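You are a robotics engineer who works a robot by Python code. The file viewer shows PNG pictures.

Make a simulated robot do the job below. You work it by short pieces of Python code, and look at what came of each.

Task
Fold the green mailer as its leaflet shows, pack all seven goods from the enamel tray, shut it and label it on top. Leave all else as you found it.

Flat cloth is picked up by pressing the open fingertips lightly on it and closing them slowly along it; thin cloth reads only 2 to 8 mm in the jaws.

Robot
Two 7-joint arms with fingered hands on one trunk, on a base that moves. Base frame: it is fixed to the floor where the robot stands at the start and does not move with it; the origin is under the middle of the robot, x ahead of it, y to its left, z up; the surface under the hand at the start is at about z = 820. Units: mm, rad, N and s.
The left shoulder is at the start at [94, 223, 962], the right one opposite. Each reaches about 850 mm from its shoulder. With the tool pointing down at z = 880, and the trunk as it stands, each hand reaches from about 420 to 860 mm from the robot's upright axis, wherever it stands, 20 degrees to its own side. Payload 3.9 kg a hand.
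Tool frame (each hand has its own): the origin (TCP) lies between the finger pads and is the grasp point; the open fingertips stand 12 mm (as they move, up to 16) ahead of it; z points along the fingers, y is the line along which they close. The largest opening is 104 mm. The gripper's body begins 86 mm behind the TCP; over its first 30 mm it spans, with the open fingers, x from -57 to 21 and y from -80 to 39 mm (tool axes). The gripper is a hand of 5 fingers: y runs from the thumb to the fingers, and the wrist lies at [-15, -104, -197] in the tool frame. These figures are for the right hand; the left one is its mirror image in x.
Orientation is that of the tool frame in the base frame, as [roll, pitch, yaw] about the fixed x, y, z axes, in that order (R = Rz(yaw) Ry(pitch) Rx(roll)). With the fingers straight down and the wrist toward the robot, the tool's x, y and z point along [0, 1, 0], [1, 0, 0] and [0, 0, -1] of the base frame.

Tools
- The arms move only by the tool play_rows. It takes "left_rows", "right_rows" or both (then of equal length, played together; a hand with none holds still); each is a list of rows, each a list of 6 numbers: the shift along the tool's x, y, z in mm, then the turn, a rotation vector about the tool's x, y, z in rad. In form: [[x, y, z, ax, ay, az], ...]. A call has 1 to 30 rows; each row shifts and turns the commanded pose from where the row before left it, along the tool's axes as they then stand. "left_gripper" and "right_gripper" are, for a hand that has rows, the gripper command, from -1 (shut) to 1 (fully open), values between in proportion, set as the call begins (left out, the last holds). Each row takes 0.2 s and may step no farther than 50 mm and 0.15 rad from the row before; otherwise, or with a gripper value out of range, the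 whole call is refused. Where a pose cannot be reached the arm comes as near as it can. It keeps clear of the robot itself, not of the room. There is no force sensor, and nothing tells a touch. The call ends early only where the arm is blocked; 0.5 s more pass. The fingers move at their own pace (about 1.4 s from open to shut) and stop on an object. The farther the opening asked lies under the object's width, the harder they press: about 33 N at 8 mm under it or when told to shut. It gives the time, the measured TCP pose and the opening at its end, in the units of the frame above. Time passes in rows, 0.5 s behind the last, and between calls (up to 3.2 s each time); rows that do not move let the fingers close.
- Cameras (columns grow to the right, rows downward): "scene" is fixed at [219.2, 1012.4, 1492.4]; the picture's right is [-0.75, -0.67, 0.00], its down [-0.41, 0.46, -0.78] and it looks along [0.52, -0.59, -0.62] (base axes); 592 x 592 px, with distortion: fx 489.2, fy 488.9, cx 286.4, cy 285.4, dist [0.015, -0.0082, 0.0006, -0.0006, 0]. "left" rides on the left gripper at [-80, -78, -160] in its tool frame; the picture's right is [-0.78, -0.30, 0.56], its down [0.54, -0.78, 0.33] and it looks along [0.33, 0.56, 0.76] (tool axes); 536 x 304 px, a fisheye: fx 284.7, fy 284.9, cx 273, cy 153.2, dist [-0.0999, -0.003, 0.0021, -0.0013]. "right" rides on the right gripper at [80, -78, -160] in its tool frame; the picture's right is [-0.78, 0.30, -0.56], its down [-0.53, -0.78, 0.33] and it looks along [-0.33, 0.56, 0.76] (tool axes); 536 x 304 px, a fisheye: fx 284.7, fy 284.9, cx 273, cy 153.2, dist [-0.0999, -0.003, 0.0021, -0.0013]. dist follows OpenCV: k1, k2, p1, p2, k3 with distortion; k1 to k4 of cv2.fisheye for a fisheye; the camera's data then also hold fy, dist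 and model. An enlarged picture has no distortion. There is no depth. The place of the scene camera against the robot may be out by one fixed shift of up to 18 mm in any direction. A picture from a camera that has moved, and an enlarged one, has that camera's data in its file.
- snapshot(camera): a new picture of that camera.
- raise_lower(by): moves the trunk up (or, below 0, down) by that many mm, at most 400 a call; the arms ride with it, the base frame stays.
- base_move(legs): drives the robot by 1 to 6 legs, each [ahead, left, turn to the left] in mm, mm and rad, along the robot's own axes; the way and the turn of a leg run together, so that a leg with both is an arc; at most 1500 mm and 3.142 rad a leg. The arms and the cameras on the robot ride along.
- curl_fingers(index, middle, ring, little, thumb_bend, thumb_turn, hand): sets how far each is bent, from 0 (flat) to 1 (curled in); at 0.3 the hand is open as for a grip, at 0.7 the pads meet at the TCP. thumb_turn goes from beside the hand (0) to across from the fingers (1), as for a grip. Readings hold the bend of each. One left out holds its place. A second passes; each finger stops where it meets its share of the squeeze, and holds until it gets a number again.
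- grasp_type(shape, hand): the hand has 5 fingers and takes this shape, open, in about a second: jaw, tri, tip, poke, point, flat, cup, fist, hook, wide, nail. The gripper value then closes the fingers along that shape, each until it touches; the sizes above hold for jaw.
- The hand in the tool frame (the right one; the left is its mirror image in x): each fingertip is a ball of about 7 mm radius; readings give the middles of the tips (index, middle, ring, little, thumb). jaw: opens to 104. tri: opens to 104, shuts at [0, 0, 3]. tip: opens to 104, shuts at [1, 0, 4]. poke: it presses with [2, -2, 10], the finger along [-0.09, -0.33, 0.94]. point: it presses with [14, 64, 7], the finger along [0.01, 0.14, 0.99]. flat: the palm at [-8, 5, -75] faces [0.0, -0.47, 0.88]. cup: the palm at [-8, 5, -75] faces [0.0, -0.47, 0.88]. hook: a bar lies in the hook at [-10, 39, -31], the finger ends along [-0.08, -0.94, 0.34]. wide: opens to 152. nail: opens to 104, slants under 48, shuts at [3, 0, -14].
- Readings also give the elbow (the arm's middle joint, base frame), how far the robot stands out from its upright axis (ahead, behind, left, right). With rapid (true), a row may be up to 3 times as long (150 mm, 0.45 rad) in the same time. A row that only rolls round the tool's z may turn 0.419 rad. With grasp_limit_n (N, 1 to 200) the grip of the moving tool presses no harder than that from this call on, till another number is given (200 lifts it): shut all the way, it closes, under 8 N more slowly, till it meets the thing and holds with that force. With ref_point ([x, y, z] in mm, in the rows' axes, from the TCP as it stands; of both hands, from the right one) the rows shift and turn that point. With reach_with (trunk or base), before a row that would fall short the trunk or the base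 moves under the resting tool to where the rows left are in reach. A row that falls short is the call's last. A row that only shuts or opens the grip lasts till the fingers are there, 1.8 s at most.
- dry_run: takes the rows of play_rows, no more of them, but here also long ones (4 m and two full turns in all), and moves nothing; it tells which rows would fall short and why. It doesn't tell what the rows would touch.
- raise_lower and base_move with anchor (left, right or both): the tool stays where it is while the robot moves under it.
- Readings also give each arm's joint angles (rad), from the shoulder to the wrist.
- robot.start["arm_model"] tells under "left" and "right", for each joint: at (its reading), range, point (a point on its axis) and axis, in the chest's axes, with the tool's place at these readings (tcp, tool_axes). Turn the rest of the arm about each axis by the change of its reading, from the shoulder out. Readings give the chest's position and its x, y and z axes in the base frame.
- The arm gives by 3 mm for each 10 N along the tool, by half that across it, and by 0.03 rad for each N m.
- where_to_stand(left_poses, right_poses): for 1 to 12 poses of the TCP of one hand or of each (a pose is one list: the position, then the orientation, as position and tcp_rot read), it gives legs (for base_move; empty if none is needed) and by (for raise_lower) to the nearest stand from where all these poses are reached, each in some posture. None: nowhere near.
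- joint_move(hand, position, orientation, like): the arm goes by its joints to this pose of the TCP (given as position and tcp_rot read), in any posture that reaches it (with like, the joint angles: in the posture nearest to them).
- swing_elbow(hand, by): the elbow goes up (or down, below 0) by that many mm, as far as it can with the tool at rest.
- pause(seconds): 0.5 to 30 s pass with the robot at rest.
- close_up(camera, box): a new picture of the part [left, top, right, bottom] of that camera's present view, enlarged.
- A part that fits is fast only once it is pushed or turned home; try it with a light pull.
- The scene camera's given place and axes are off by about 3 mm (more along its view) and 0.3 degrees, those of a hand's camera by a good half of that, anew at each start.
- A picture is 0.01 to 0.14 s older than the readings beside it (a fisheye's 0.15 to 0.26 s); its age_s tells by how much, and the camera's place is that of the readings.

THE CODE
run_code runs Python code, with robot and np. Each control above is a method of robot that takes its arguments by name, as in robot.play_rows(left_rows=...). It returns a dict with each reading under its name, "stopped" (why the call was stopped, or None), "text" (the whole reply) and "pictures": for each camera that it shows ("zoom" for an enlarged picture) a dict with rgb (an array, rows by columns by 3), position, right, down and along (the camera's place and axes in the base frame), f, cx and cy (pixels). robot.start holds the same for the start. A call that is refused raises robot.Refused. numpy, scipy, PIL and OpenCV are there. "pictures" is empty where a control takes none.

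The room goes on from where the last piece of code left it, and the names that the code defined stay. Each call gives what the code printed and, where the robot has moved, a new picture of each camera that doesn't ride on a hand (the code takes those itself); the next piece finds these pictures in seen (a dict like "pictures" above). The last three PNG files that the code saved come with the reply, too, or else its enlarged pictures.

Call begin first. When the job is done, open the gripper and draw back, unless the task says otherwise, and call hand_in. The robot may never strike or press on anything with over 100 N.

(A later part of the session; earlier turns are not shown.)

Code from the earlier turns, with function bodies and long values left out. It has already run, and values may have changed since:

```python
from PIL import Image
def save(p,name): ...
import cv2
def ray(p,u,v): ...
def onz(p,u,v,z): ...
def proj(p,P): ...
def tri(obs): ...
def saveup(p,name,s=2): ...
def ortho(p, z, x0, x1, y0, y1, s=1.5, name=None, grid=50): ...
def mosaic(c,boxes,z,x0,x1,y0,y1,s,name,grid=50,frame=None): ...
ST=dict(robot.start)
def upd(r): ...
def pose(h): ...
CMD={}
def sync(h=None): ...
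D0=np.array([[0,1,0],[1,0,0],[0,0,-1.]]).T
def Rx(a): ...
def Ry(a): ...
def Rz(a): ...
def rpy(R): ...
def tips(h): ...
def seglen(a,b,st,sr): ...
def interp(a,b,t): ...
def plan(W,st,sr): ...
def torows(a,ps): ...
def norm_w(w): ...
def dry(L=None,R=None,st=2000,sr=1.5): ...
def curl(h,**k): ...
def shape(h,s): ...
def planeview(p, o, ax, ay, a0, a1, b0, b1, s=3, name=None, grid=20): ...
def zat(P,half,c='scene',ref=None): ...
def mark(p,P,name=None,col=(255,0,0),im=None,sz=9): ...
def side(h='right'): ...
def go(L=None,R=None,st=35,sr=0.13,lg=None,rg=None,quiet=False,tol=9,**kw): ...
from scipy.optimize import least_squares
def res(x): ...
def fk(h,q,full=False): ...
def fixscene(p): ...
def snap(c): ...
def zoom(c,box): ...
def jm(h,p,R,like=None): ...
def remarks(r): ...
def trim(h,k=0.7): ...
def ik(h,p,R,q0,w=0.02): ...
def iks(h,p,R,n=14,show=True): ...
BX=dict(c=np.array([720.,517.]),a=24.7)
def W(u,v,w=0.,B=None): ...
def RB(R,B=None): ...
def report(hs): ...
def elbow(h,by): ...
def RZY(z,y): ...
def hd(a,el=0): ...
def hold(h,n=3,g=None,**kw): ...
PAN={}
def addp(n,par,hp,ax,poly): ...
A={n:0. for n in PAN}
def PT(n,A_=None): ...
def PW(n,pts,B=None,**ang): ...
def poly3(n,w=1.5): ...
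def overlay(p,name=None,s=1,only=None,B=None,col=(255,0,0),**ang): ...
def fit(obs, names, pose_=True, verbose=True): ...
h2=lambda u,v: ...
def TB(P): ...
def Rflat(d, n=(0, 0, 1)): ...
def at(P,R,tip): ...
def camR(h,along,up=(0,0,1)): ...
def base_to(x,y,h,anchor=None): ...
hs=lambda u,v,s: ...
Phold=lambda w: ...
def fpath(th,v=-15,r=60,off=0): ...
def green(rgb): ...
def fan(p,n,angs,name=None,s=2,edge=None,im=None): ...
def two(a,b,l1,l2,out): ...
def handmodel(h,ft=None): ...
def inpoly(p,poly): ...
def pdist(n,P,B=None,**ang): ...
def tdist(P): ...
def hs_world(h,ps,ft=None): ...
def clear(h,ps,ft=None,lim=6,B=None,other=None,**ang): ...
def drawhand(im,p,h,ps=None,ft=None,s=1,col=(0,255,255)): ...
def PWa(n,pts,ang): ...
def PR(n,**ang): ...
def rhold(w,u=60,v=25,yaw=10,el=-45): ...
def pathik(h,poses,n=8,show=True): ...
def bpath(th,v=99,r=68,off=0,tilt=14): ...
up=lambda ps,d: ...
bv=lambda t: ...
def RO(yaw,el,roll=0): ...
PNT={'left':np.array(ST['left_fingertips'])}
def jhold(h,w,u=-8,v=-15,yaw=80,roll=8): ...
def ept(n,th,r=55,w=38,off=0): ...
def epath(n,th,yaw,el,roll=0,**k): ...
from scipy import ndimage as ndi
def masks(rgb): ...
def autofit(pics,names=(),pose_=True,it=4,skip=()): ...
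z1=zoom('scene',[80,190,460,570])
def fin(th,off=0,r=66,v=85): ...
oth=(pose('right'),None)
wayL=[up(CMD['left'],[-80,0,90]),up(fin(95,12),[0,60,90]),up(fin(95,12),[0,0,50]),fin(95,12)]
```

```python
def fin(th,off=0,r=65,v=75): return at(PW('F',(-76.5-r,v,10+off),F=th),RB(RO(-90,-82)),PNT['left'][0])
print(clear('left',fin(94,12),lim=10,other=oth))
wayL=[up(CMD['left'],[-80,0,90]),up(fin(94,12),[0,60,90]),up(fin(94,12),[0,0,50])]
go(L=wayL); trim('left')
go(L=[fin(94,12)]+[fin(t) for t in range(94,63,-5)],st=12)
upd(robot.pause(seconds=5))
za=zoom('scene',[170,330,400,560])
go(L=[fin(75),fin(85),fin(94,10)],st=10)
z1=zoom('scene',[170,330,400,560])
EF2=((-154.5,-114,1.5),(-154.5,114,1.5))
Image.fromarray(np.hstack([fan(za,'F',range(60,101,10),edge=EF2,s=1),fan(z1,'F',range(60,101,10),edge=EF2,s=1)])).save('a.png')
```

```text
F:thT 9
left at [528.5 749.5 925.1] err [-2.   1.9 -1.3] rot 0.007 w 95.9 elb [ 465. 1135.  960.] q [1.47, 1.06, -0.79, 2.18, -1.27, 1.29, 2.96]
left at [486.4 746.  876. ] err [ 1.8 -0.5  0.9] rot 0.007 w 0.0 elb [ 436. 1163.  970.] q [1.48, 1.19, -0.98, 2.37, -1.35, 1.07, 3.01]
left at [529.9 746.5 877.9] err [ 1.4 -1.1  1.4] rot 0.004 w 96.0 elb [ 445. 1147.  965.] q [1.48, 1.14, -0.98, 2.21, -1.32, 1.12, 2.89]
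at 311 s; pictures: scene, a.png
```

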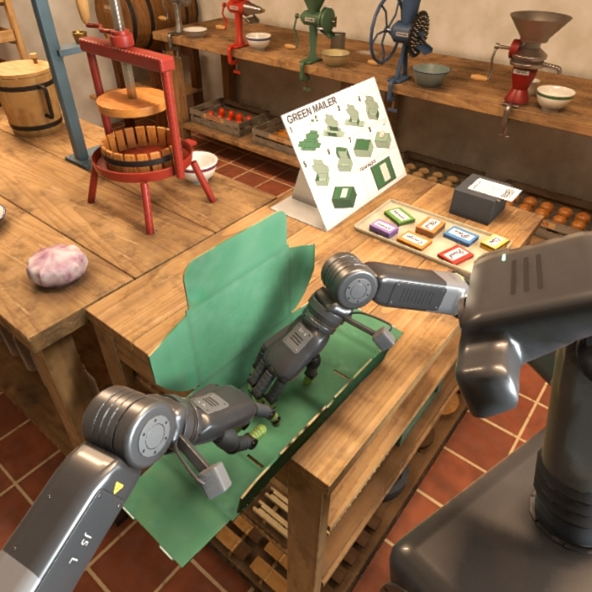

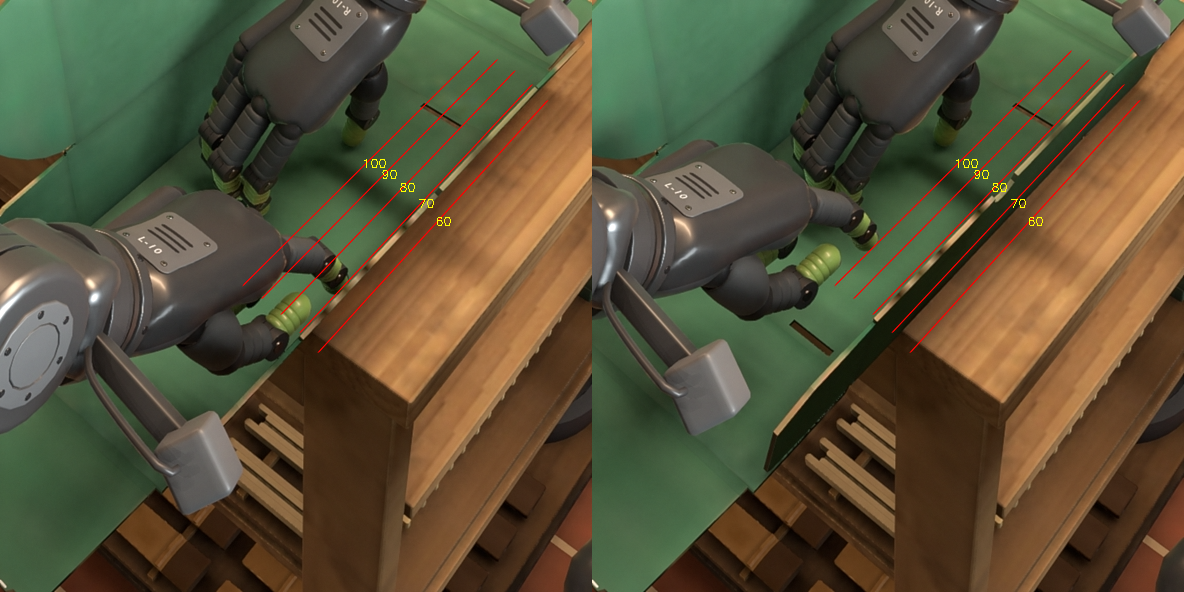

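```python
A['F']=78.5
go(L=[up(fin(94,12),[0,0,60]),up(fin(94,12),[-20,170,150])])
q=np.array(ST['left_joint angles']); q2=q.copy(); q2[4]+=np.pi;q2[5]*=-1;q2[6]-=np.pi
jm('left',*CMD['left'],like=q2)
def fout(th,off=0,r=62,v=45): return at(PW('F',(-76.5-r,v,-7-off),F=th),RB(RO(-50,-60)),PNT['left'][0])
for th in(78,100,115): print(th,clear('left',fout(th),lim=10,F=th,other=oth))
wayL=[up(fout(78,15),[-40,60,80]),up(fout(78,15),[-10,0,0])]
for t in(0,.33,.66,1): print(t,clear('left',interp(wayL[0],wayL[1],t),lim=15,other=oth))
dry(L=wayL+[fout(90),fout(115)])
```

```text
left at [ 511.4  916.7 1027.8] err [ 0.9 -0.9  1.4] rot 0.004 w 96.0 elb [ 355. 1207. 1015.] q [1.69, 1.47, -0.71, 1.96, -0.78, 1.59, 2.63]
[] None
[ 510.5  918.7 1024.9] [1.618, 1.477, -0.656, 1.967, 2.353, -1.59, -0.52]
78 F:ring1 -1, F:ring2 -1, F:idxT 1, F:idx2 2, F:mid1 6, F:mid2 6, EFL:lit1 -1, EFL:lit2 -1, EFL:ring1 -0, EFL:ring2 -0
100 F:idxT 0, F:ring2 3, F:ring1 3, F:idx2 5, EFL:lit1 4, EFL:lit2 4, EFL:ring1 4, EFL:ring2 4
115 F:idxT -0, F:ring2 6, F:ring1 6, F:idx2 7, EFL:lit1 6, EFL:lit2 6, EFL:ring1 6, EFL:ring2 6
0 
0.33 
0.66 
1 
left hand would fall short: row 1, 2, 3, 4 (row 1: joint 4 at its end (1 is at the shoulder); short by 113.0 mm and 0.401 rad; the last pose is in reach with the trunk moved by 100.0 mm; with reach_with the robot looks for a place from which the rows are in reach)
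left fingertips at the last pose, as now bent (base frame): [[511.0, 654.0, 883.0], [470.0, 737.0, 898.0], [479.0, 750.0, 902.0], [486.0, 760.0, 905.0], [481.0, 683.0, 890.0]]
at 318 s; pictures: scene
```

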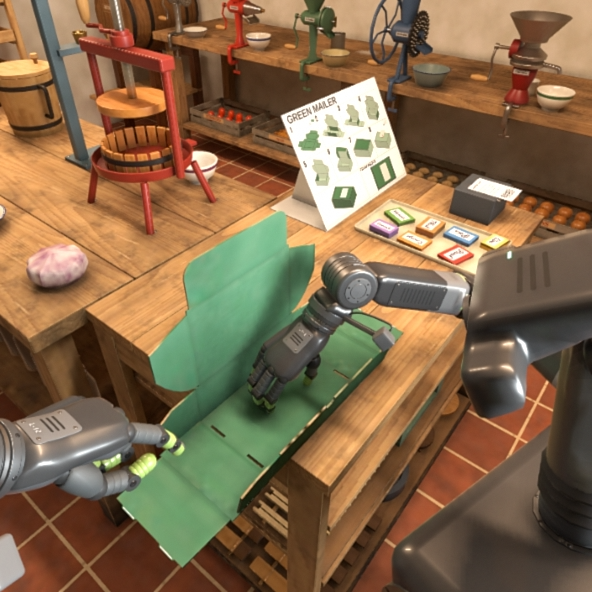

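```python
eyaw=lambda th:np.interp(th,[0,45,114],[-108,-92,-75])
ep=lambda th,**k:epath('EBL',th,eyaw(th),-56,w=34,**k)
wayL=[ep(0,off=12,r=110),ep(0,off=12),ep(0)]
for t in(0,.25,.5,.75,1): print(t,clear('left',interp(CMD['left'],wayL[0],t),lim=15,other=oth))
for th in(0,30,60,90,114): print(th,clear('left',ep(th),lim=8,EBL=th,other=oth))
r=dry(L=wayL+[ep(t) for t in range(20,121,20)])
```

```text
0 
0.25 
0.5 
0.75 
1 
0 EBL:idxT 1, EBL:idx2 3
30 EBL:idxT 1, EBL:idx2 5
60 EBL:idxT 1, EBL:idx2 7
90 EBL:idxT 1
114 EBL:idxT 1, EBL:idx2 8
every row is in reach
left fingertips at the last pose, as now bent (base frame): [[593.0, 706.0, 855.0], [591.0, 799.0, 864.0], [604.0, 807.0, 867.0], [614.0, 813.0, 870.0], [578.0, 745.0, 859.0]]
at 318 s; pictures: scene
```

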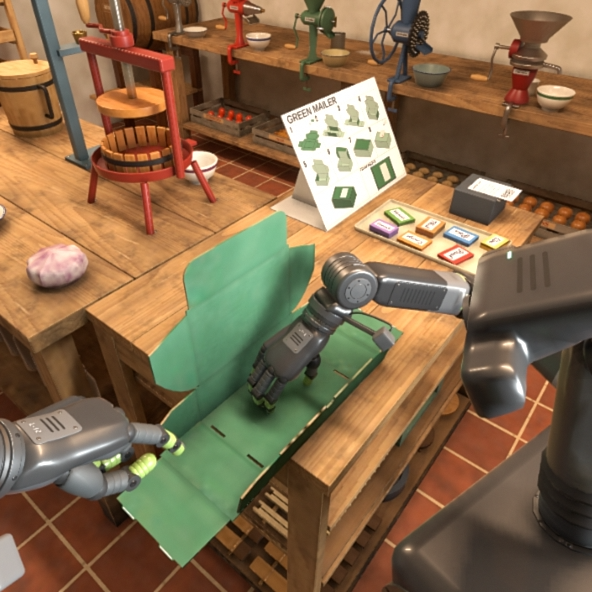

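```python
go(L=wayL[0]); trim('left'); go(L=wayL[1],st=20); trim('left')
go(L=[ep(t) for t in range(0,111,10)],st=10); report(['right'])
upd(robot.pause(seconds=6))
za=zoom('scene',[130,320,330,520]); La=snap('left')
go(L=[ep(90),ep(70),ep(60,off=10)],st=12)
z1=zoom('scene',[130,320,330,520]); L=snap('left')
Image.fromarray(np.hstack([overlay(za,EBL=110),overlay(z1,EBL=85)])).save('a.png')
Image.fromarray(np.vstack([overlay(La,s=2,EBL=110),overlay(L,s=2,EBL=85)])).save('b.png')
```

```text
left at [691.8 884.  820.8] err [ 0.5 -0.   2. ] rot 0.004 w 96.0 elb [ 464. 1121.  916.] q [1.27, 0.99, -0.89, 1.08, 2.46, -1.64, -1.54]
left at [692.6 828.1 821.4] err [ 0.  -1.   2.6] rot 0.003 w 96.0 elb [ 472. 1106.  910.] q [1.28, 0.93, -0.92, 1.16, 2.44, -1.51, -1.48]
left at [589.8 768.2 817.8] err [-0.3 -1.6 -0.8] rot 0.006 w 0.0 elb [ 369. 1201.  955.] q [0.96, 1.38, -0.94, 2.14, 2.23, -0.39, -0.95]
right at [566.6 601.3 835.1] err [-1.4  2.7  7.1] rot 0.015 w 68.2 elb [358. 270. 938.] q [1.55, 0.49, -1.16, 1.8, 1.57, -1.24, -0.48]
left at [615.6 822.9 817.4] err [-1.  -0.3 -1.3] rot 0.004 w 96.2 elb [ 374. 1195.  948.] q [0.94, 1.35, -0.84, 1.83, 2.57, -0.85, -1.37]
at 334 s; pictures: scene, a.png, b.png
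```

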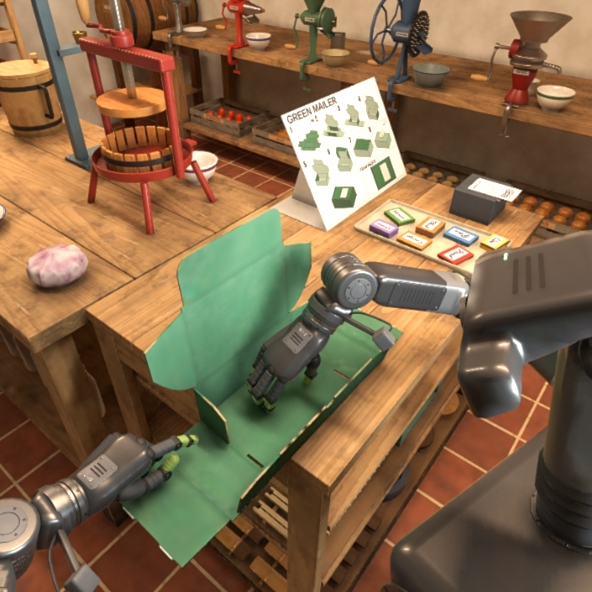

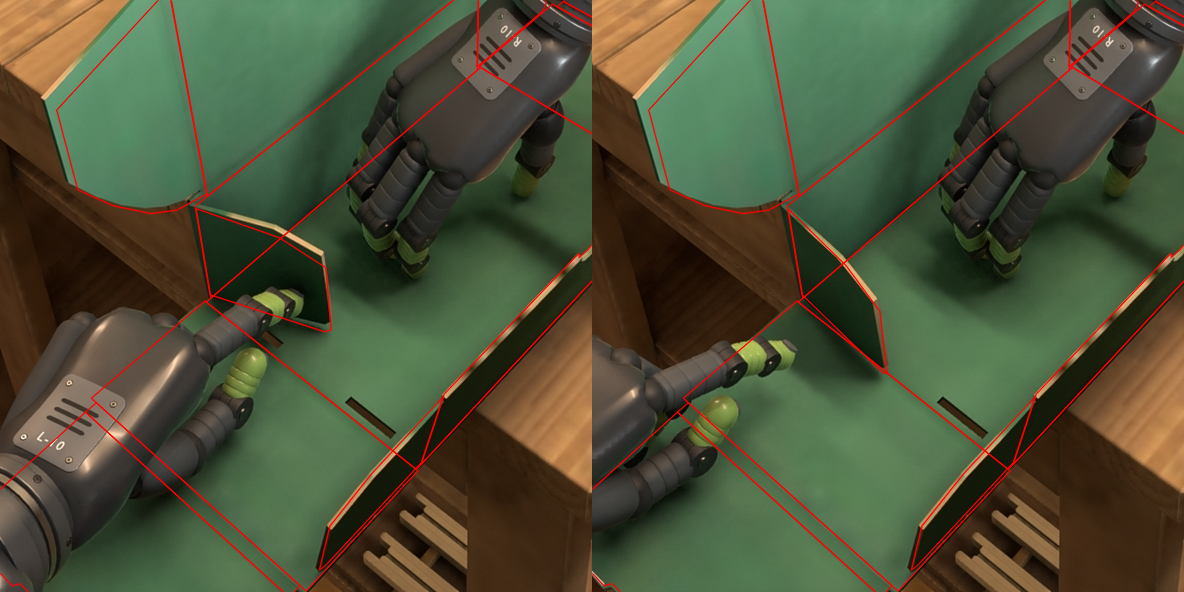

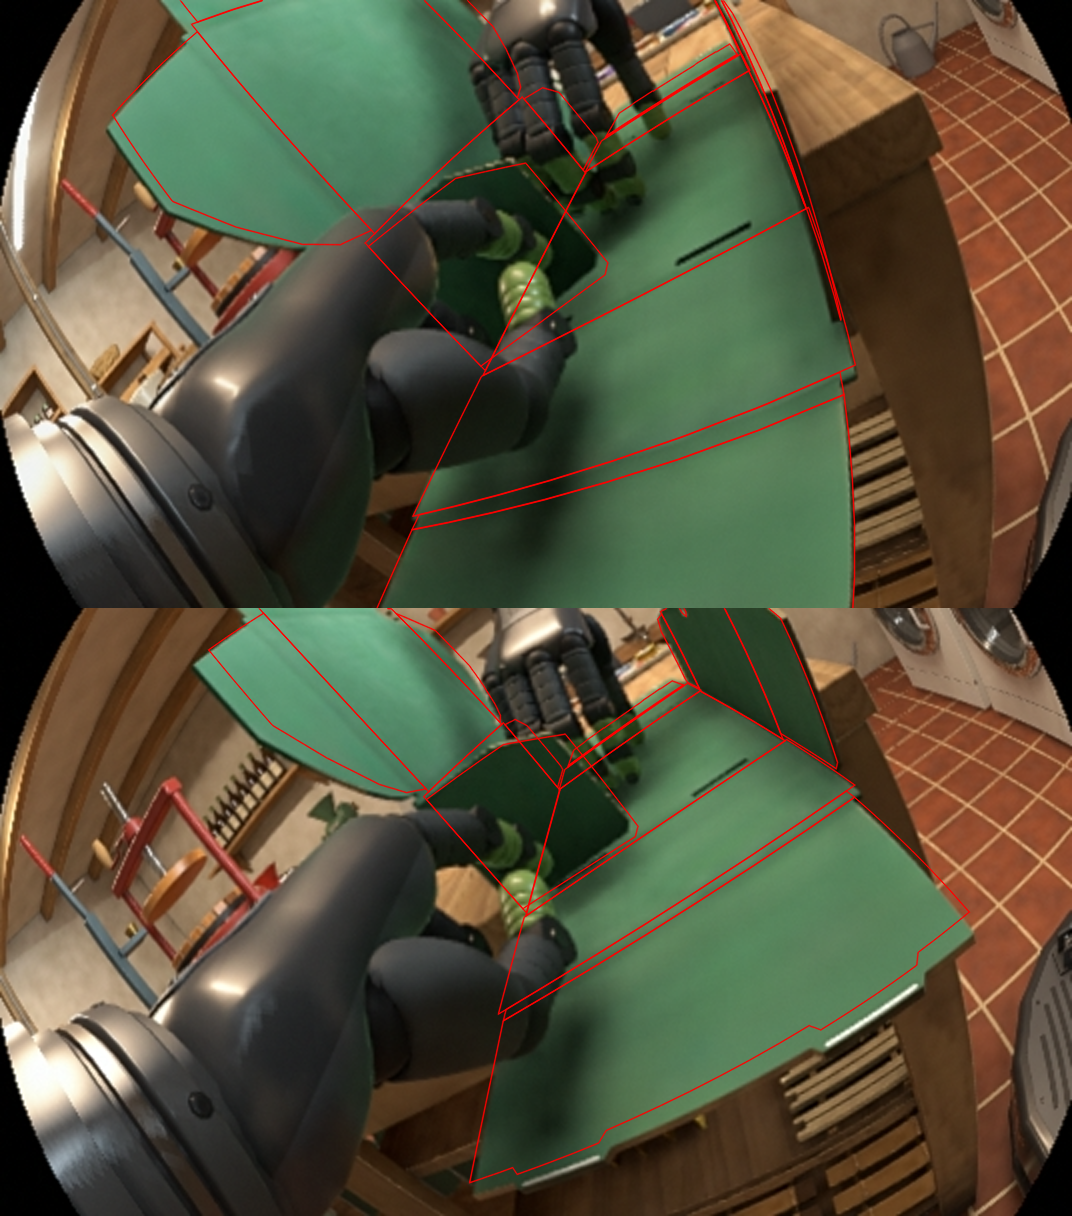

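```python
A['EBL']=85.; A['K']=88.7
go(L=up(ep(60,off=10),[-50,70,160]),R=jhold('right',40))
base_to(-60,610,0.08,anchor='right'); report(['right','left'])
```

```text
left at [566.4 892.6 978.1] err [-1.1 -0.7 -1.5] rot 0.005 w 96.2 elb [ 307. 1225. 1033.] q [1.07, 1.69, -0.64, 1.93, 2.81, -1.07, -1.19]
right at [563.1 597.4 861.4] err [0.  2.  1.4] rot 0.006 w 69.4 elb [358. 265. 952.] q [1.59, 0.5, -1.13, 1.8, 1.64, -1.27, -0.49]
[] None [-58.5, 604.4, 0.087]
right at [561.3 599.6 860.6] err [-1.8  4.2  0.6] rot 0.011 w 69.4 elb [342. 276. 963.] q [1.64, 0.49, -1.12, 1.38, 1.58, -1.25, -0.57]
left at [320.2 935.  977.8] err [0. 0. 0.] rot 0.000 w 96.2 elb [ -42. 1158. 1036.] q [1.07, 1.7, -0.64, 1.93, 2.81, -1.07, -1.19]
at 340 s; pictures: scene
```

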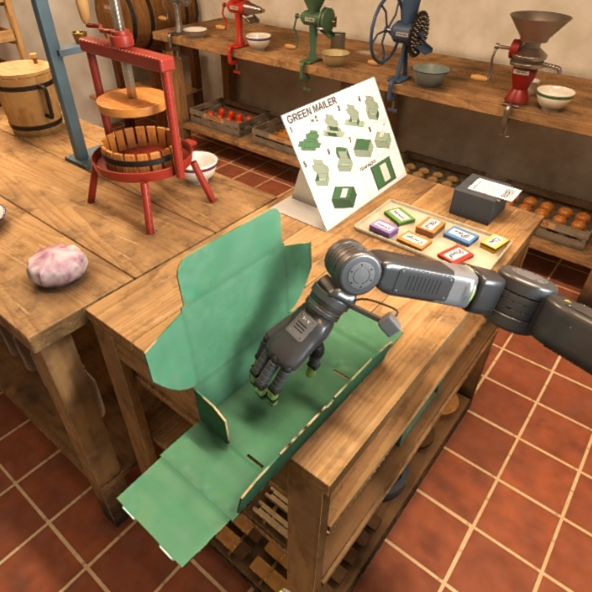

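```python
sync('right'); go(R=jhold('right',25)); trim('right'); go(R=jhold('right',8),st=6)
z1=zoom('scene',[80,190,460,570]); autofit([z1],['K','Lid'])
oth=(pose('right'),None)
def fout(th,off=0,r=62,v=35): return at(PW('F',(-76.5-r,v,-7-off),F=th),RB(RO(-35,-55)),PNT['left'][0])
for th in(78,100,115): print(th,clear('left',fout(th),lim=8,F=th,other=oth))
wayL=[up(fout(78,15),[-30,80,100]),up(fout(78,15),[-10,0,0])]
jm('left',*wayL[0],like=[1.5,0.7,-1.0,2.1,1.0,-1.0,0.7])
go(L=wayL[1]); trim('left')
def pushF(to,secs=6):
    go(L=[fout(t) for t in np.linspace(A['F'],to,7)],st=10,quiet=True); upd(robot.pause(seconds=secs))
    za=zoom('scene',[170,330,400,560])
    go(L=[fout(90),fout(72)],st=10)
    z1=zoom('scene',[170,330,400,560])
    Image.fromarray(np.hstack([fan(za,'F',range(80,121,10),edge=EF2,s=1),fan(z1,'F',range(80,121,10),edge=EF2,s=1)])).save('a.png')
pushF(104)
```

```text
right at [564.7 594.6 844.4] err [ 1.6 -0.8 -0.6] rot 0.005 w 69.4 elb [336. 275. 954.] q [1.61, 0.5, -1.13, 1.39, 1.56, -1.23, -0.58]
right at [561.7 597.2 834.9] err [-1.4  1.8  6.9] rot 0.009 w 69.4 elb [338. 275. 950.] q [1.59, 0.5, -1.14, 1.39, 1.55, -1.22, -0.58]
fit c [570.6 611.3] a 1.2 {'K': 87.1, 'Lid': -1.0} med res 0.9 338
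78 F:idxT 1, F:idx2 4
100 F:idxT 1, F:idx2 7
115 F:idxT 1, HAND idxT-idx1 25
[] None
[392.3 765.2 940.6] [1.511, 1.236, -1.096, 2.466, 0.853, -0.744, 0.855]
left at [411.2 686.5 842.1] err [-1.1  1.4  1. ] rot 0.007 w 96.2 elb [ 166. 1096.  898.] q [1.29, 0.91, -1.25, 2.41, 0.28, -0.88, 1.06]
left at [432.7 684.3 840.2] err [ 1.8 -0.9 -1.5] rot 0.006 w 0.1 elb [ 173. 1091.  901.] q [1.3, 0.87, -1.26, 2.33, 0.3, -0.85, 1.04]
at 356 s; pictures: scene, a.png
```

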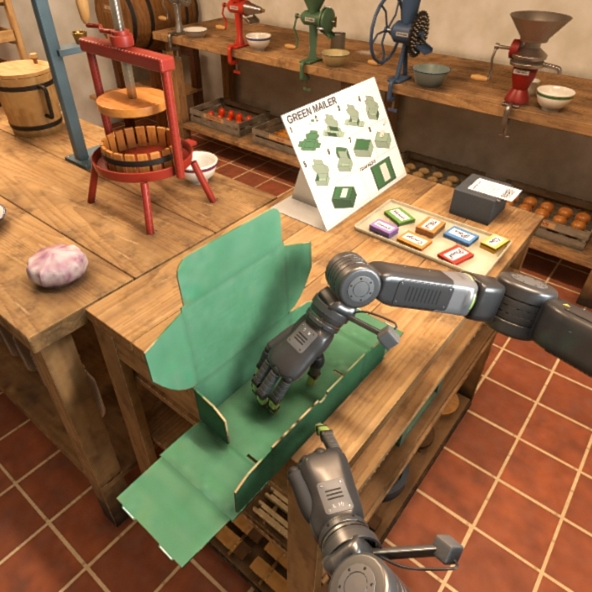

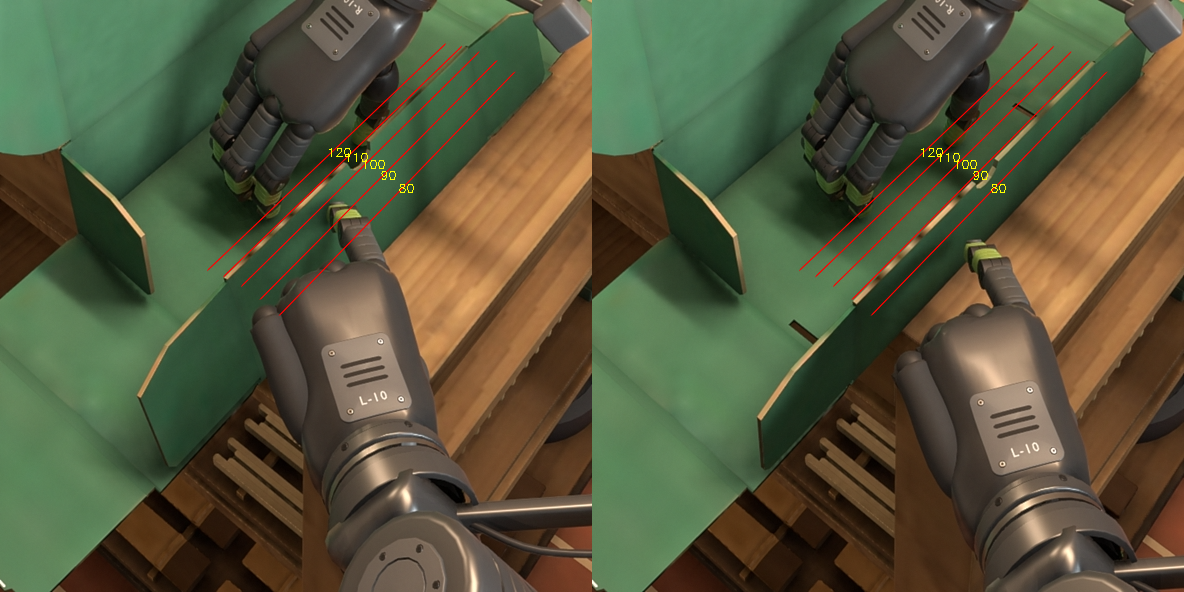

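```python
A['F']=88.5
ep=lambda th,**k:epath('EFL',th,np.interp(th,[0,45,114],[-35,-65,-90]),-56,w=34,**k)
wayL=[up(CMD['left'],[-30,20,0]),ep(0,off=18),ep(0)]
for t in(0,.25,.5,.75,1): print(t,clear('left',interp(wayL[0],wayL[1],t),lim=12,other=oth))
for th in(0,30,60,90,114): print(th,clear('left',ep(th),lim=8,EFL=th,other=oth))
r=dry(L=wayL+[ep(t) for t in range(20,121,20)])
```

```text
0 
0.25 
0.5 
0.75 
1 
0 EFL:idxT -0, EFL:idx2 5
30 EFL:idxT -0, EFL:idx2 6
60 EFL:idxT 0, EFL:idx2 7
90 EFL:idxT 0, EFL:idx2 8
114 EFL:idxT 1, EFL:idx2 7
every row is in reach
left fingertips at the last pose, as now bent (base frame): [[545.0, 705.0, 855.0], [567.0, 796.0, 864.0], [581.0, 800.0, 867.0], [593.0, 804.0, 870.0], [541.0, 747.0, 859.0]]
at 356 s; pictures: scene
```

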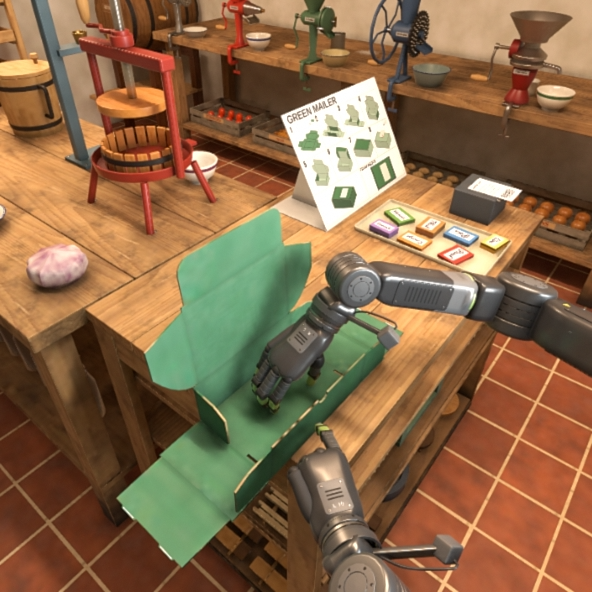

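```python
go(L=wayL[:2]); trim('left')
go(L=[ep(t) for t in range(0,111,10)],st=10); report(['right'])
upd(robot.pause(seconds=6))
za=zoom('scene',[130,320,330,520])
go(L=[ep(90),ep(70),ep(60,off=10)],st=12)
z1=zoom('scene',[130,320,330,520]); L=snap('left')
Image.fromarray(np.hstack([overlay(za,EFL=110),overlay(z1,EFL=85)])).save('a.png')
overlay(L,'b.png',s=2,EFL=85);
```

```text
left at [429.4 819.2 817.2] err [ 2.  -1.1 -0.8] rot 0.007 w 0.1 elb [  60. 1153.  958.] q [1.26, 1.32, -1.28, 2.26, 0.51, -0.35, 0.87]
left at [557.  766.3 819.5] err [-0.8 -1.8 -0.7] rot 0.003 w 95.9 elb [263. 990. 885.] q [1.35, 0.46, -0.75, 0.92, 2.08, -1.46, -1.34]
right at [562.1 596.9 835.3] err [-1.   1.5  7.3] rot 0.012 w 70.8 elb [336. 272. 950.] q [1.6, 0.5, -1.13, 1.41, 1.54, -1.22, -0.57]
left at [521.8 820.9 818.5] err [-1.4 -2.3 -1.2] rot 0.007 w 95.9 elb [ 178. 1070.  862.] q [1.12, 0.77, -0.68, 1.41, 2.06, -1.1, -1.09]
at 373 s; pictures: scene, a.png, b.png
```

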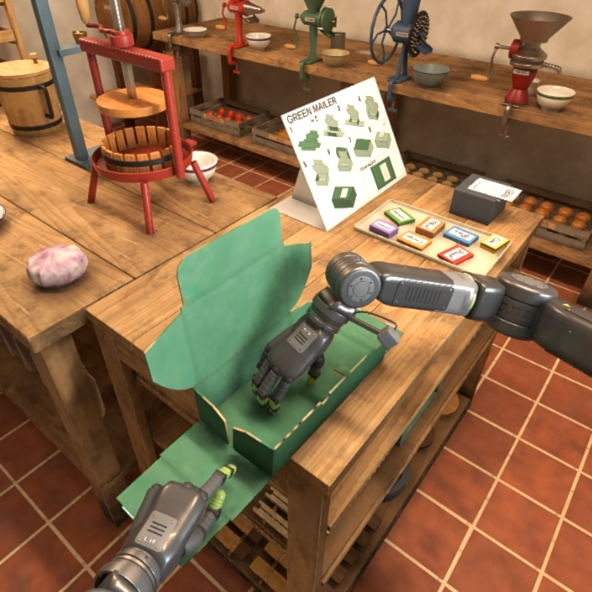

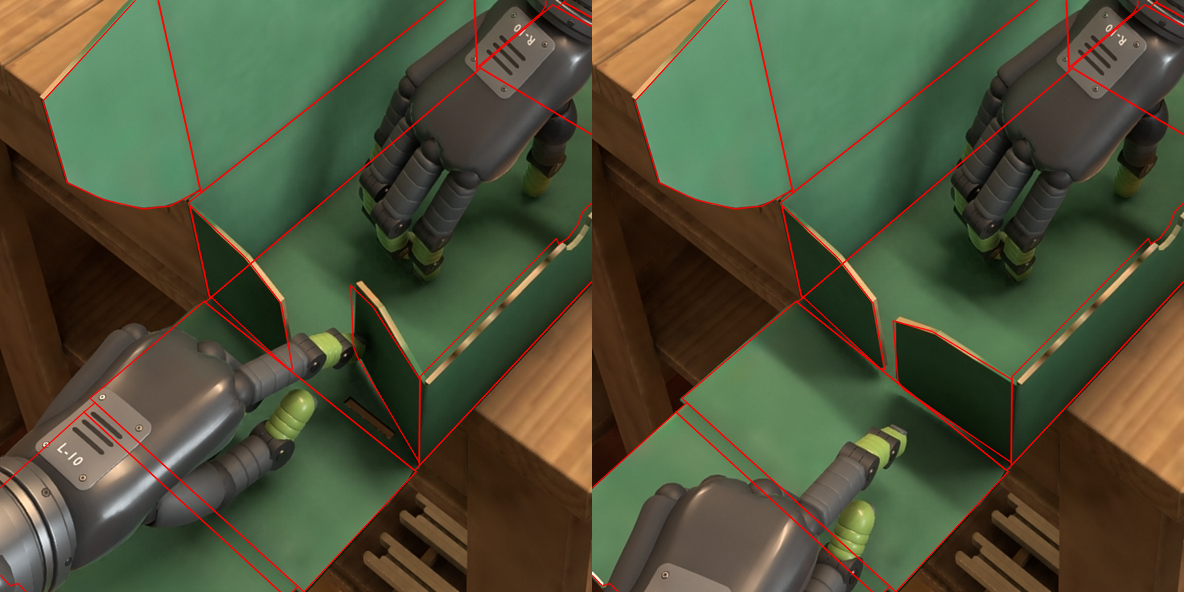

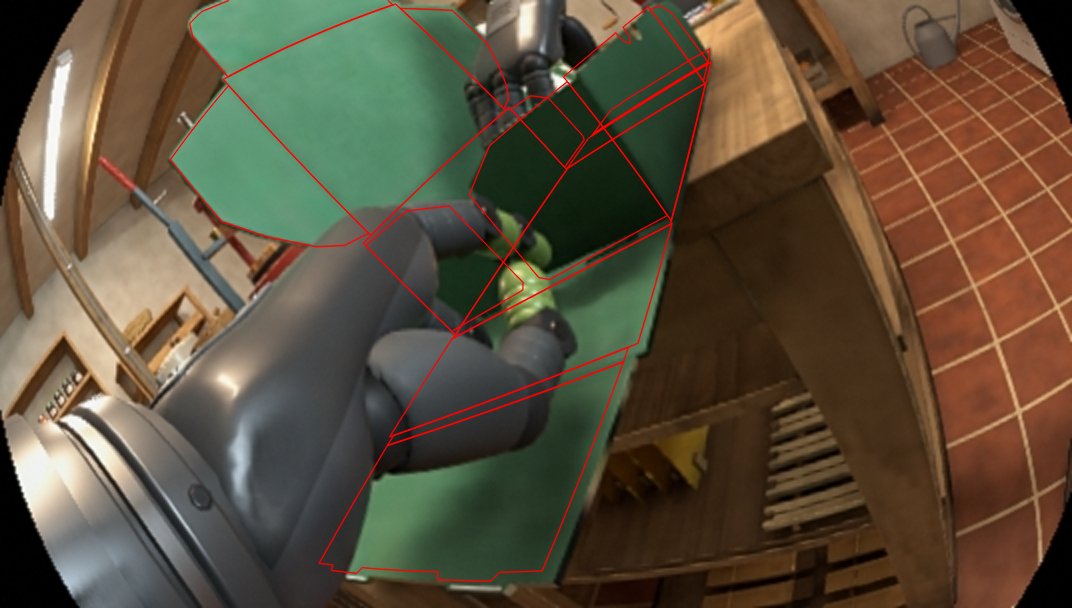

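```python
A['EFL']=85.;A['F']=87.
go(L=up(CMD['left'],[-40,40,200]),R=jhold('right',130))
go(R=((450,400,1020),Rz(50)@D0),L=((400,850,1050),Rz(-40)@D0))
shape('left','jaw'); hold('left',2,0.35); shape('right','point')
base_to(60,450,0.15)
print(pose('left')[0],pose('right')[0],ST['left_elbow'],ST['right_elbow'])
epB=lambda th,**k:epath('EBR',th,np.interp(th,[0,45,114],[-108,-92,-75]),-58,w=34,**k)
epF=lambda th,**k:epath('EFR',th,np.interp(th,[0,45,114],[-45,-70,-90]),-58,w=34,**k)
pathik('right',[epB(0,off=12,r=110)]+[epB(t) for t in range(0,121,30)]); print()
pathik('right',[epF(0,off=18)]+[epF(t) for t in range(0,121,30)]); print()
pathik('left',[jhold('left',130),jhold('left',8)]);
print(ST['left_joint angles'],ST['right_joint angles'])
```

```text
left at [ 481.9  861.7 1017.7] err [-1.3 -1.5 -2. ] rot 0.008 w 95.9 elb [ 182. 1096.  951.] q [1.48, 0.9, -0.62, 1.47, 2.14, -1.31, -0.73]
right at [563.1 595.6 950.2] err [ 0.1 -0.5  0.2] rot 0.005 w 69.3 elb [ 348.  289. 1009.] q [1.8, 0.45, -1.07, 1.3, 1.64, -1.4, -0.54]
left at [ 400.2  846.7 1050.1] err [ 0.2 -3.3  0.1] rot 0.009 w 95.9 elb [ 186. 1100. 1046.] q [1.93, 0.9, -0.89, 1.81, 1.73, -1.67, 0.2]
right at [ 449.9  398.7 1020.9] err [-0.1 -1.3  0.9] rot 0.007 w 69.3 elb [ 236.  131. 1027.] q [1.85, 1.04, -0.91, 1.8, 1.76, -1.59, 0.04]
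[] None [56.0, 451.8, 0.15]
[ 499.3  721.5 1049.8] [ 579.2  277.8 1020.5] [271.0, 958.4, 1042.8] [383.4, 0.8, 1024.7]
True 0.24 [1.71, 0.44, -1.72, 0.37, -0.26, 1.76, 1.33] [1.77, 0.95, -1.75, 1.85, -0.71, 0.31, 2.13] [482.7 165.  973.4] [407.5  20.8 994.4]
True 0.03 [1.81, 0.4, -2.36, 0.37, -2.83, -1.76, -1.93] [2.19, 0.81, -2.34, 1.85, -2.51, -0.29, -2.17] [486.3 174.6 993.6] [ 420.7   50.8 1082.6]
True 0.03 [1.81, 0.4, -2.36, 0.37, -2.83, -1.76, -1.93] [2.19, 0.81, -2.34, 1.85, -2.51, -0.29, -2.17] [486.3 174.6 993.6] [ 420.7   50.8 1082.6]
True 0.00 [1.81, 0.4, -2.33, 0.37, -2.86, -1.76, -1.92] [2.19, 0.81, -2.34, 1.85, -2.51, -0.29, -2.17] [486.1 173.8 992.6] [ 420.7   50.8 1082.6]
True 0.00 [1.81, 0.4, -2.33, 0.37, -2.86, -1.76, -1.92] [2.19, 0.81, -2.34, 1.85, -2.51, -0.29, -2.17] [486.1 173.9 992.6] [ 420.7   50.8 1082.6]


True 0.57 [2.24, 0.75, -1.75, 1.66, -0.92, 1.05, 2.4] [1.89, 0.8, -1.64, 1.76, -1.2, 0.93, 2.43] [ 297.7  923.2 1110.6] [ 306.9  936.7 1027.5]
True 0.46 [1.9, 0.73, -1.28, 1.66, -1.2, 1.29, 2.54] [1.77, 0.8, -1.47, 1.76, -1.3, 1.02, 2.47] [ 320.8  923.4 1038.6] [308.  936.6 999.9]
True 0.44 [1.61, 0.6, -0.82, 1.66, 1.68, -1.57, -0.53] [1.49, 0.73, -1.08, 1.76, 1.65, -1.25, -0.63] [347.3 894.6 965.8] [311.9 923.4 936. ]
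True 0.10 [-0.65, 2.47, 1.02, 1.67, -0.63, 0.9, 2.21] [-0.83, 2.47, 0.91, 1.76, -0.72, 0.63, 2.14] [ 281.1  903.2 1168.8] [ 306.3  908.3 1126.1]
[1.927, 0.902, -0.894, 1.813, 1.73, -1.667, 0.202] [1.852, 1.033, -0.909, 1.798, 1.751, -1.595, 0.044]
at 383 s; pictures: scene
```

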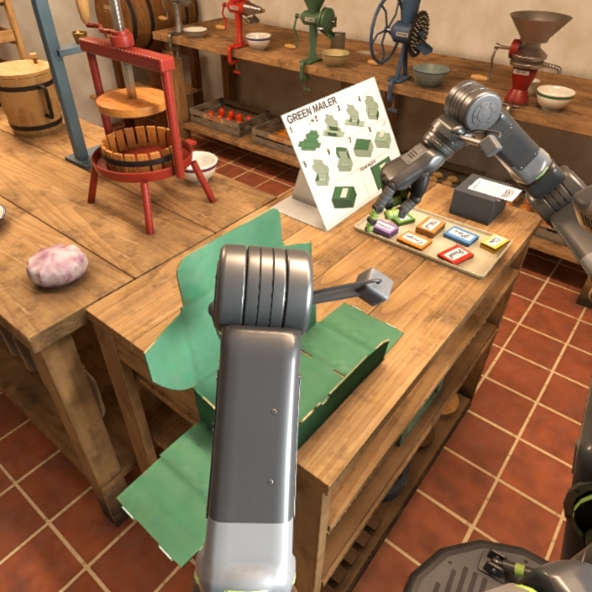

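```python
go(L=[jhold('left',150),jhold('left',25)]); trim('left'); go(L=jhold('left',8),st=6)
oth=(pose('left'),None)
z1=zoom('scene',[80,190,460,570]); autofit([z1],['K','Lid'])
pre=up(epB(0,off=12,r=100),[-50,0,130])
jm('right',*pre,like=[1.9,0.6,-1.7,0.9,-0.4,1.7,1.6]); print(ST['right_elbow'])
for t in(0,.25,.5,.75,1): print(t,clear('right',interp(pre,epB(0,off=12,r=95),t),lim=12,other=oth))
for th in(0,30,60,90,114): print(th,clear('right',epB(th),lim=8,EBR=th,other=oth))
r=dry(R=[epB(0,off=12,r=95),epB(0,off=12)]+[epB(t) for t in range(0,121,20)])
```

```text
left at [561.5 624.6 845.6] err [-0.8 -1.5  0.6] rot 0.006 w 71.2 elb [316. 918. 929.] q [1.46, 0.7, -0.98, 1.76, 1.63, -1.33, -0.6]
left at [562.9 629.6 834.9] err [0.6 3.5 6.9] rot 0.011 w 70.6 elb [315. 919. 924.] q [1.44, 0.7, -0.99, 1.76, 1.61, -1.32, -0.63]
fit c [571.1 611.8] a 1.0 {'K': 87.8, 'Lid': -2.0} med res 1.2 349
[] None
[654.8 352.8 949.8] [1.906, 0.745, -1.585, 1.004, -0.339, 1.531, 1.682]
[445.3, 72.9, 1034.2]
0 
0.25 
0.5 
0.75 
1 
0 EBR:idxT 1, EBR:idx2 2
30 EBR:idxT 1, EBR:idx2 4
60 EBR:idxT 1, EBR:idx2 6
90 EBR:idxT 0, EBR:idx2 7
114 EBR:idxT 0, EBR:idx2 7
every row is in reach
right fingertips at the last pose, as now bent (base frame): [[598.0, 517.0, 856.0], [599.0, 424.0, 867.0], [613.0, 415.0, 871.0], [625.0, 411.0, 873.0], [585.0, 478.0, 862.0]]
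at 393 s; pictures: scene, 292_zoom.png
```

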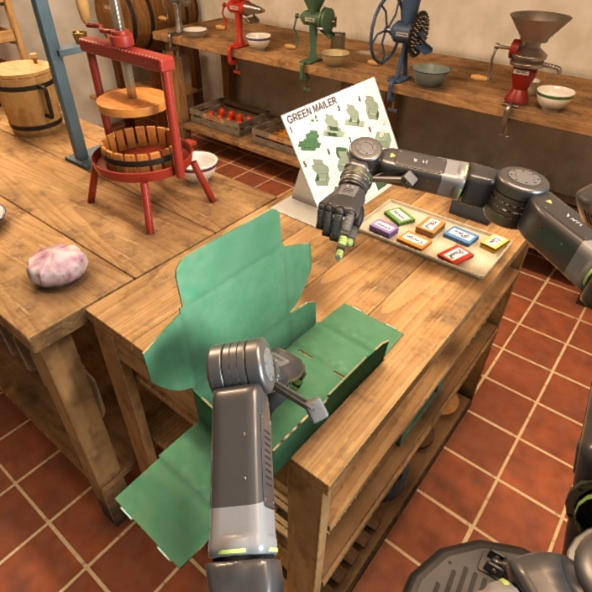

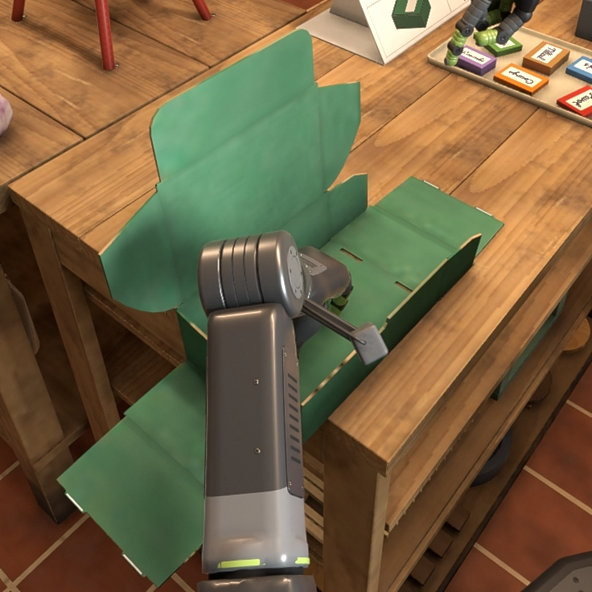

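```python
def chk_elbow(h,zmin=915):
    e=ST[h+'_elbow']; 
    if e[2]<zmin and e[0]>360 and e[1]<740: print('elbow low',e); elbow(h,60)
go(R=epB(0,off=12,r=95)); trim('right'); chk_elbow('right')
go(R=epB(0,off=12),st=20); trim('right'); chk_elbow('right')
go(R=[epB(t) for t in range(0,51,10)],st=10); chk_elbow('right')
go(R=[epB(t) for t in range(60,111,10)],st=10); report(['left'])
upd(robot.pause(seconds=6))
za=zoom('scene',[240,270,400,430])
go(R=[epB(90),epB(70),epB(60,off=10)],st=12)
z1=zoom('scene',[240,270,400,430]); R=snap('right')
Image.fromarray(np.hstack([overlay(za,EBR=110),overlay(z1,EBR=85)])).save('a.png')
overlay(R,'b.png',s=2,EBR=85);
```

```text
right at [703.6 358.5 819.2] err [-0.9  0.9 -0.6] rot 0.003 w 0.0 elb [476. 156. 968.] q [1.68, 0.47, -1.58, 0.47, -0.38, 1.7, 1.38]
right at [703.9 397.  819.6] err [ 0.2 -0.6 -0.2] rot 0.005 w 0.0 elb [482. 171. 970.] q [1.68, 0.43, -1.58, 0.51, -0.38, 1.62, 1.42]
right at [631.4 402.8 822.1] err [0.1 0.3 0.1] rot 0.006 w 0.0 elb [412.  28. 984.] q [1.71, 0.92, -1.64, 1.49, -0.4, 0.87, 1.68]
right at [598.5 450.9 824.1] err [ 0.3 -1.6  1.5] rot 0.007 w 95.9 elb [ 403.   14. 1006.] q [1.82, 0.97, -1.81, 1.86, -0.55, 0.33, 1.98]
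left at [563.2 628.6 834.5] err [0.9 2.5 6.5] rot 0.011 w 71.7 elb [318. 920. 928.] q [1.46, 0.71, -1.01, 1.76, 1.62, -1.31, -0.62]
right at [627.8 400.2 822.5] err [0.5 0.  0.5] rot 0.004 w 0.1 elb [407.  19. 986.] q [1.7, 0.96, -1.63, 1.54, -0.41, 0.82, 1.71]
at 408 s; pictures: scene, a.png, b.png
```

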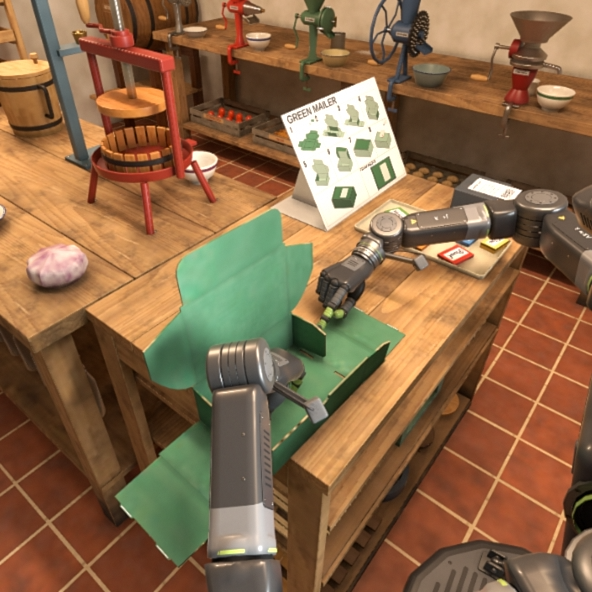

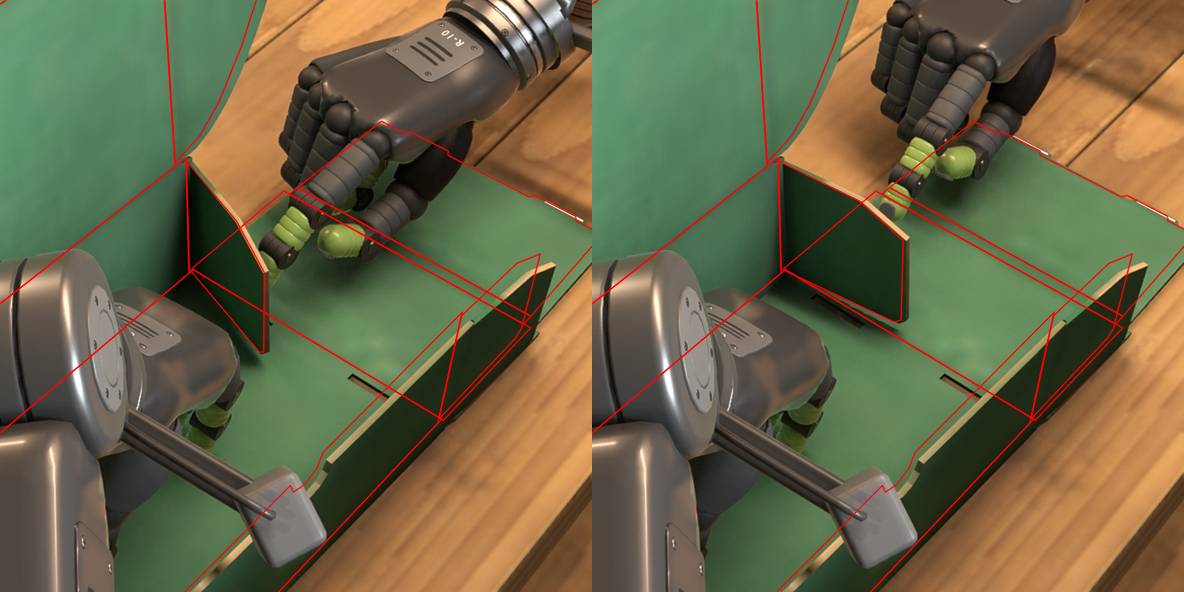

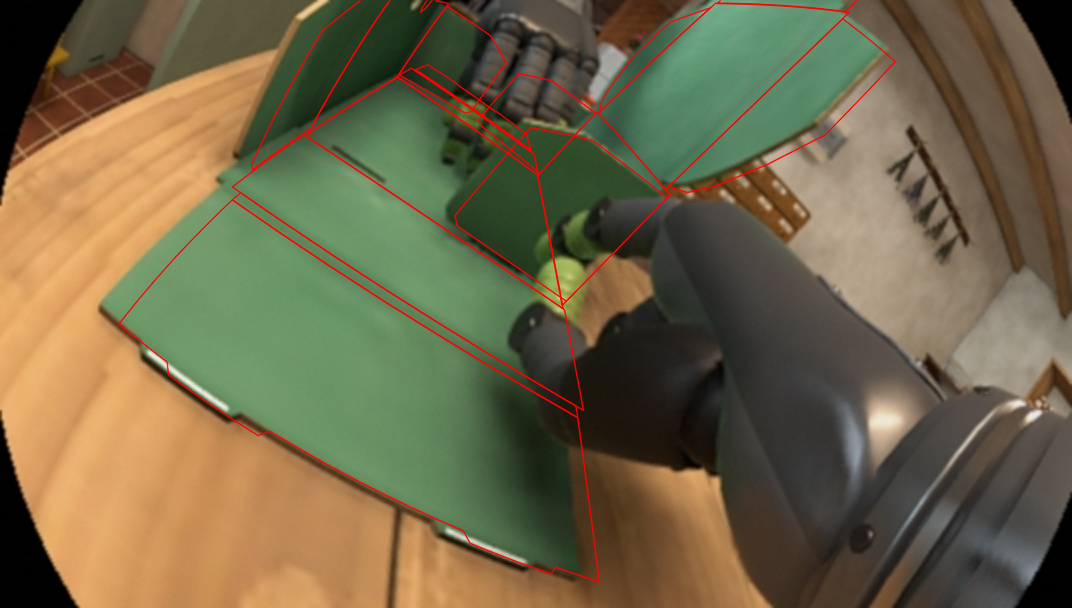

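```python
A['EBR']=85.
go(R=up(CMD['right'],[-40,-30,150]),L=jhold('left',35))
base_to(-70,500,-0.05,anchor='left'); sync('left')
go(L=jhold('left',25)); trim('left'); go(L=jhold('left',8),st=6); oth=(pose('left'),None)
z1=zoom('scene',[80,190,460,570]); autofit([z1],['K','Lid']); 
z2=zoom('scene',[280,300,420,440]); overlay(z2,'a.png',s=1.5)
print(pose('right')[0])
pathik('right',[epF(0,off=18)]+[epF(t) for t in range(0,121,30)]);print(ST['right_joint angles'])
```

```text
left at [564.4 628.1 856.5] err [1.6 1.4 1.5] rot 0.003 w 70.6 elb [320. 920. 934.] q [1.49, 0.7, -0.99, 1.74, 1.66, -1.35, -0.61]
right at [590.  369.7 976. ] err [ 2.7 -0.5  4. ] rot 0.004 w 0.1 elb [ 367.  -15. 1035.] q [2.01, 1.1, -1.59, 1.7, -0.48, 0.95, 2.07]
[] None [-69.6, 499.4, -0.046]
left at [562.7 626.8 843.2] err [-0.1  0.1 -1.8] rot 0.002 w 70.6 elb [288. 886. 945.] q [1.53, 0.65, -0.99, 1.37, 1.61, -1.33, -0.75]
left at [561.3 624.7 834.5] err [-1.5 -2.   6.5] rot 0.004 w 70.6 elb [288. 888. 938.] q [1.51, 0.65, -0.99, 1.37, 1.59, -1.31, -0.76]
fit c [570.2 612.8] a 0.2 {'K': 86.6, 'Lid': -0.5} med res 0.9 340
[435.8 313.4 974.3]
True 0.33 [1.33, 1.03, -1.29, 2.18, 0.72, -0.48, 0.63] [1.36, 0.24, -0.72, 0.91, 1.89, -1.36, -1.24] [150.2  -9.1 925.9] [288.1 189.  880.8]
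True 0.33 [0.56, 0.21, -0.1, 2.18, 0.86, -1.34, -0.33] [1.35, 0.24, -0.71, 0.91, 1.88, -1.37, -1.23] [113.9 199.  707.6] [288.  189.8 880.1]
True 0.23 [0.55, 0.15, -0.06, 2.18, -2.3, 1.39, 2.77] [1.53, 0.36, -1.2, 0.91, -0.79, 1.18, 1.79] [114.6 217.2 704.1] [294.  157.6 927.6]
True 0.16 [1.19, 1.0, -1.12, 2.18, -2.34, 0.54, -2.64] [1.98, 0.26, -2.36, 0.91, -2.7, -1.09, -1.88] [145.   -4.  901.8] [ 308.7  182.4 1049.9]
True 0.16 [1.31, 1.03, -1.27, 2.18, -2.41, 0.49, -2.53] [1.98, 0.26, -2.36, 0.91, -2.7, -1.09, -1.88] [149.6  -8.6 923. ] [ 308.7  182.4 1049.9]
[2.004, 1.098, -1.588, 1.691, -0.473, 0.946, 2.061]
at 415 s; pictures: scene, a.png
```

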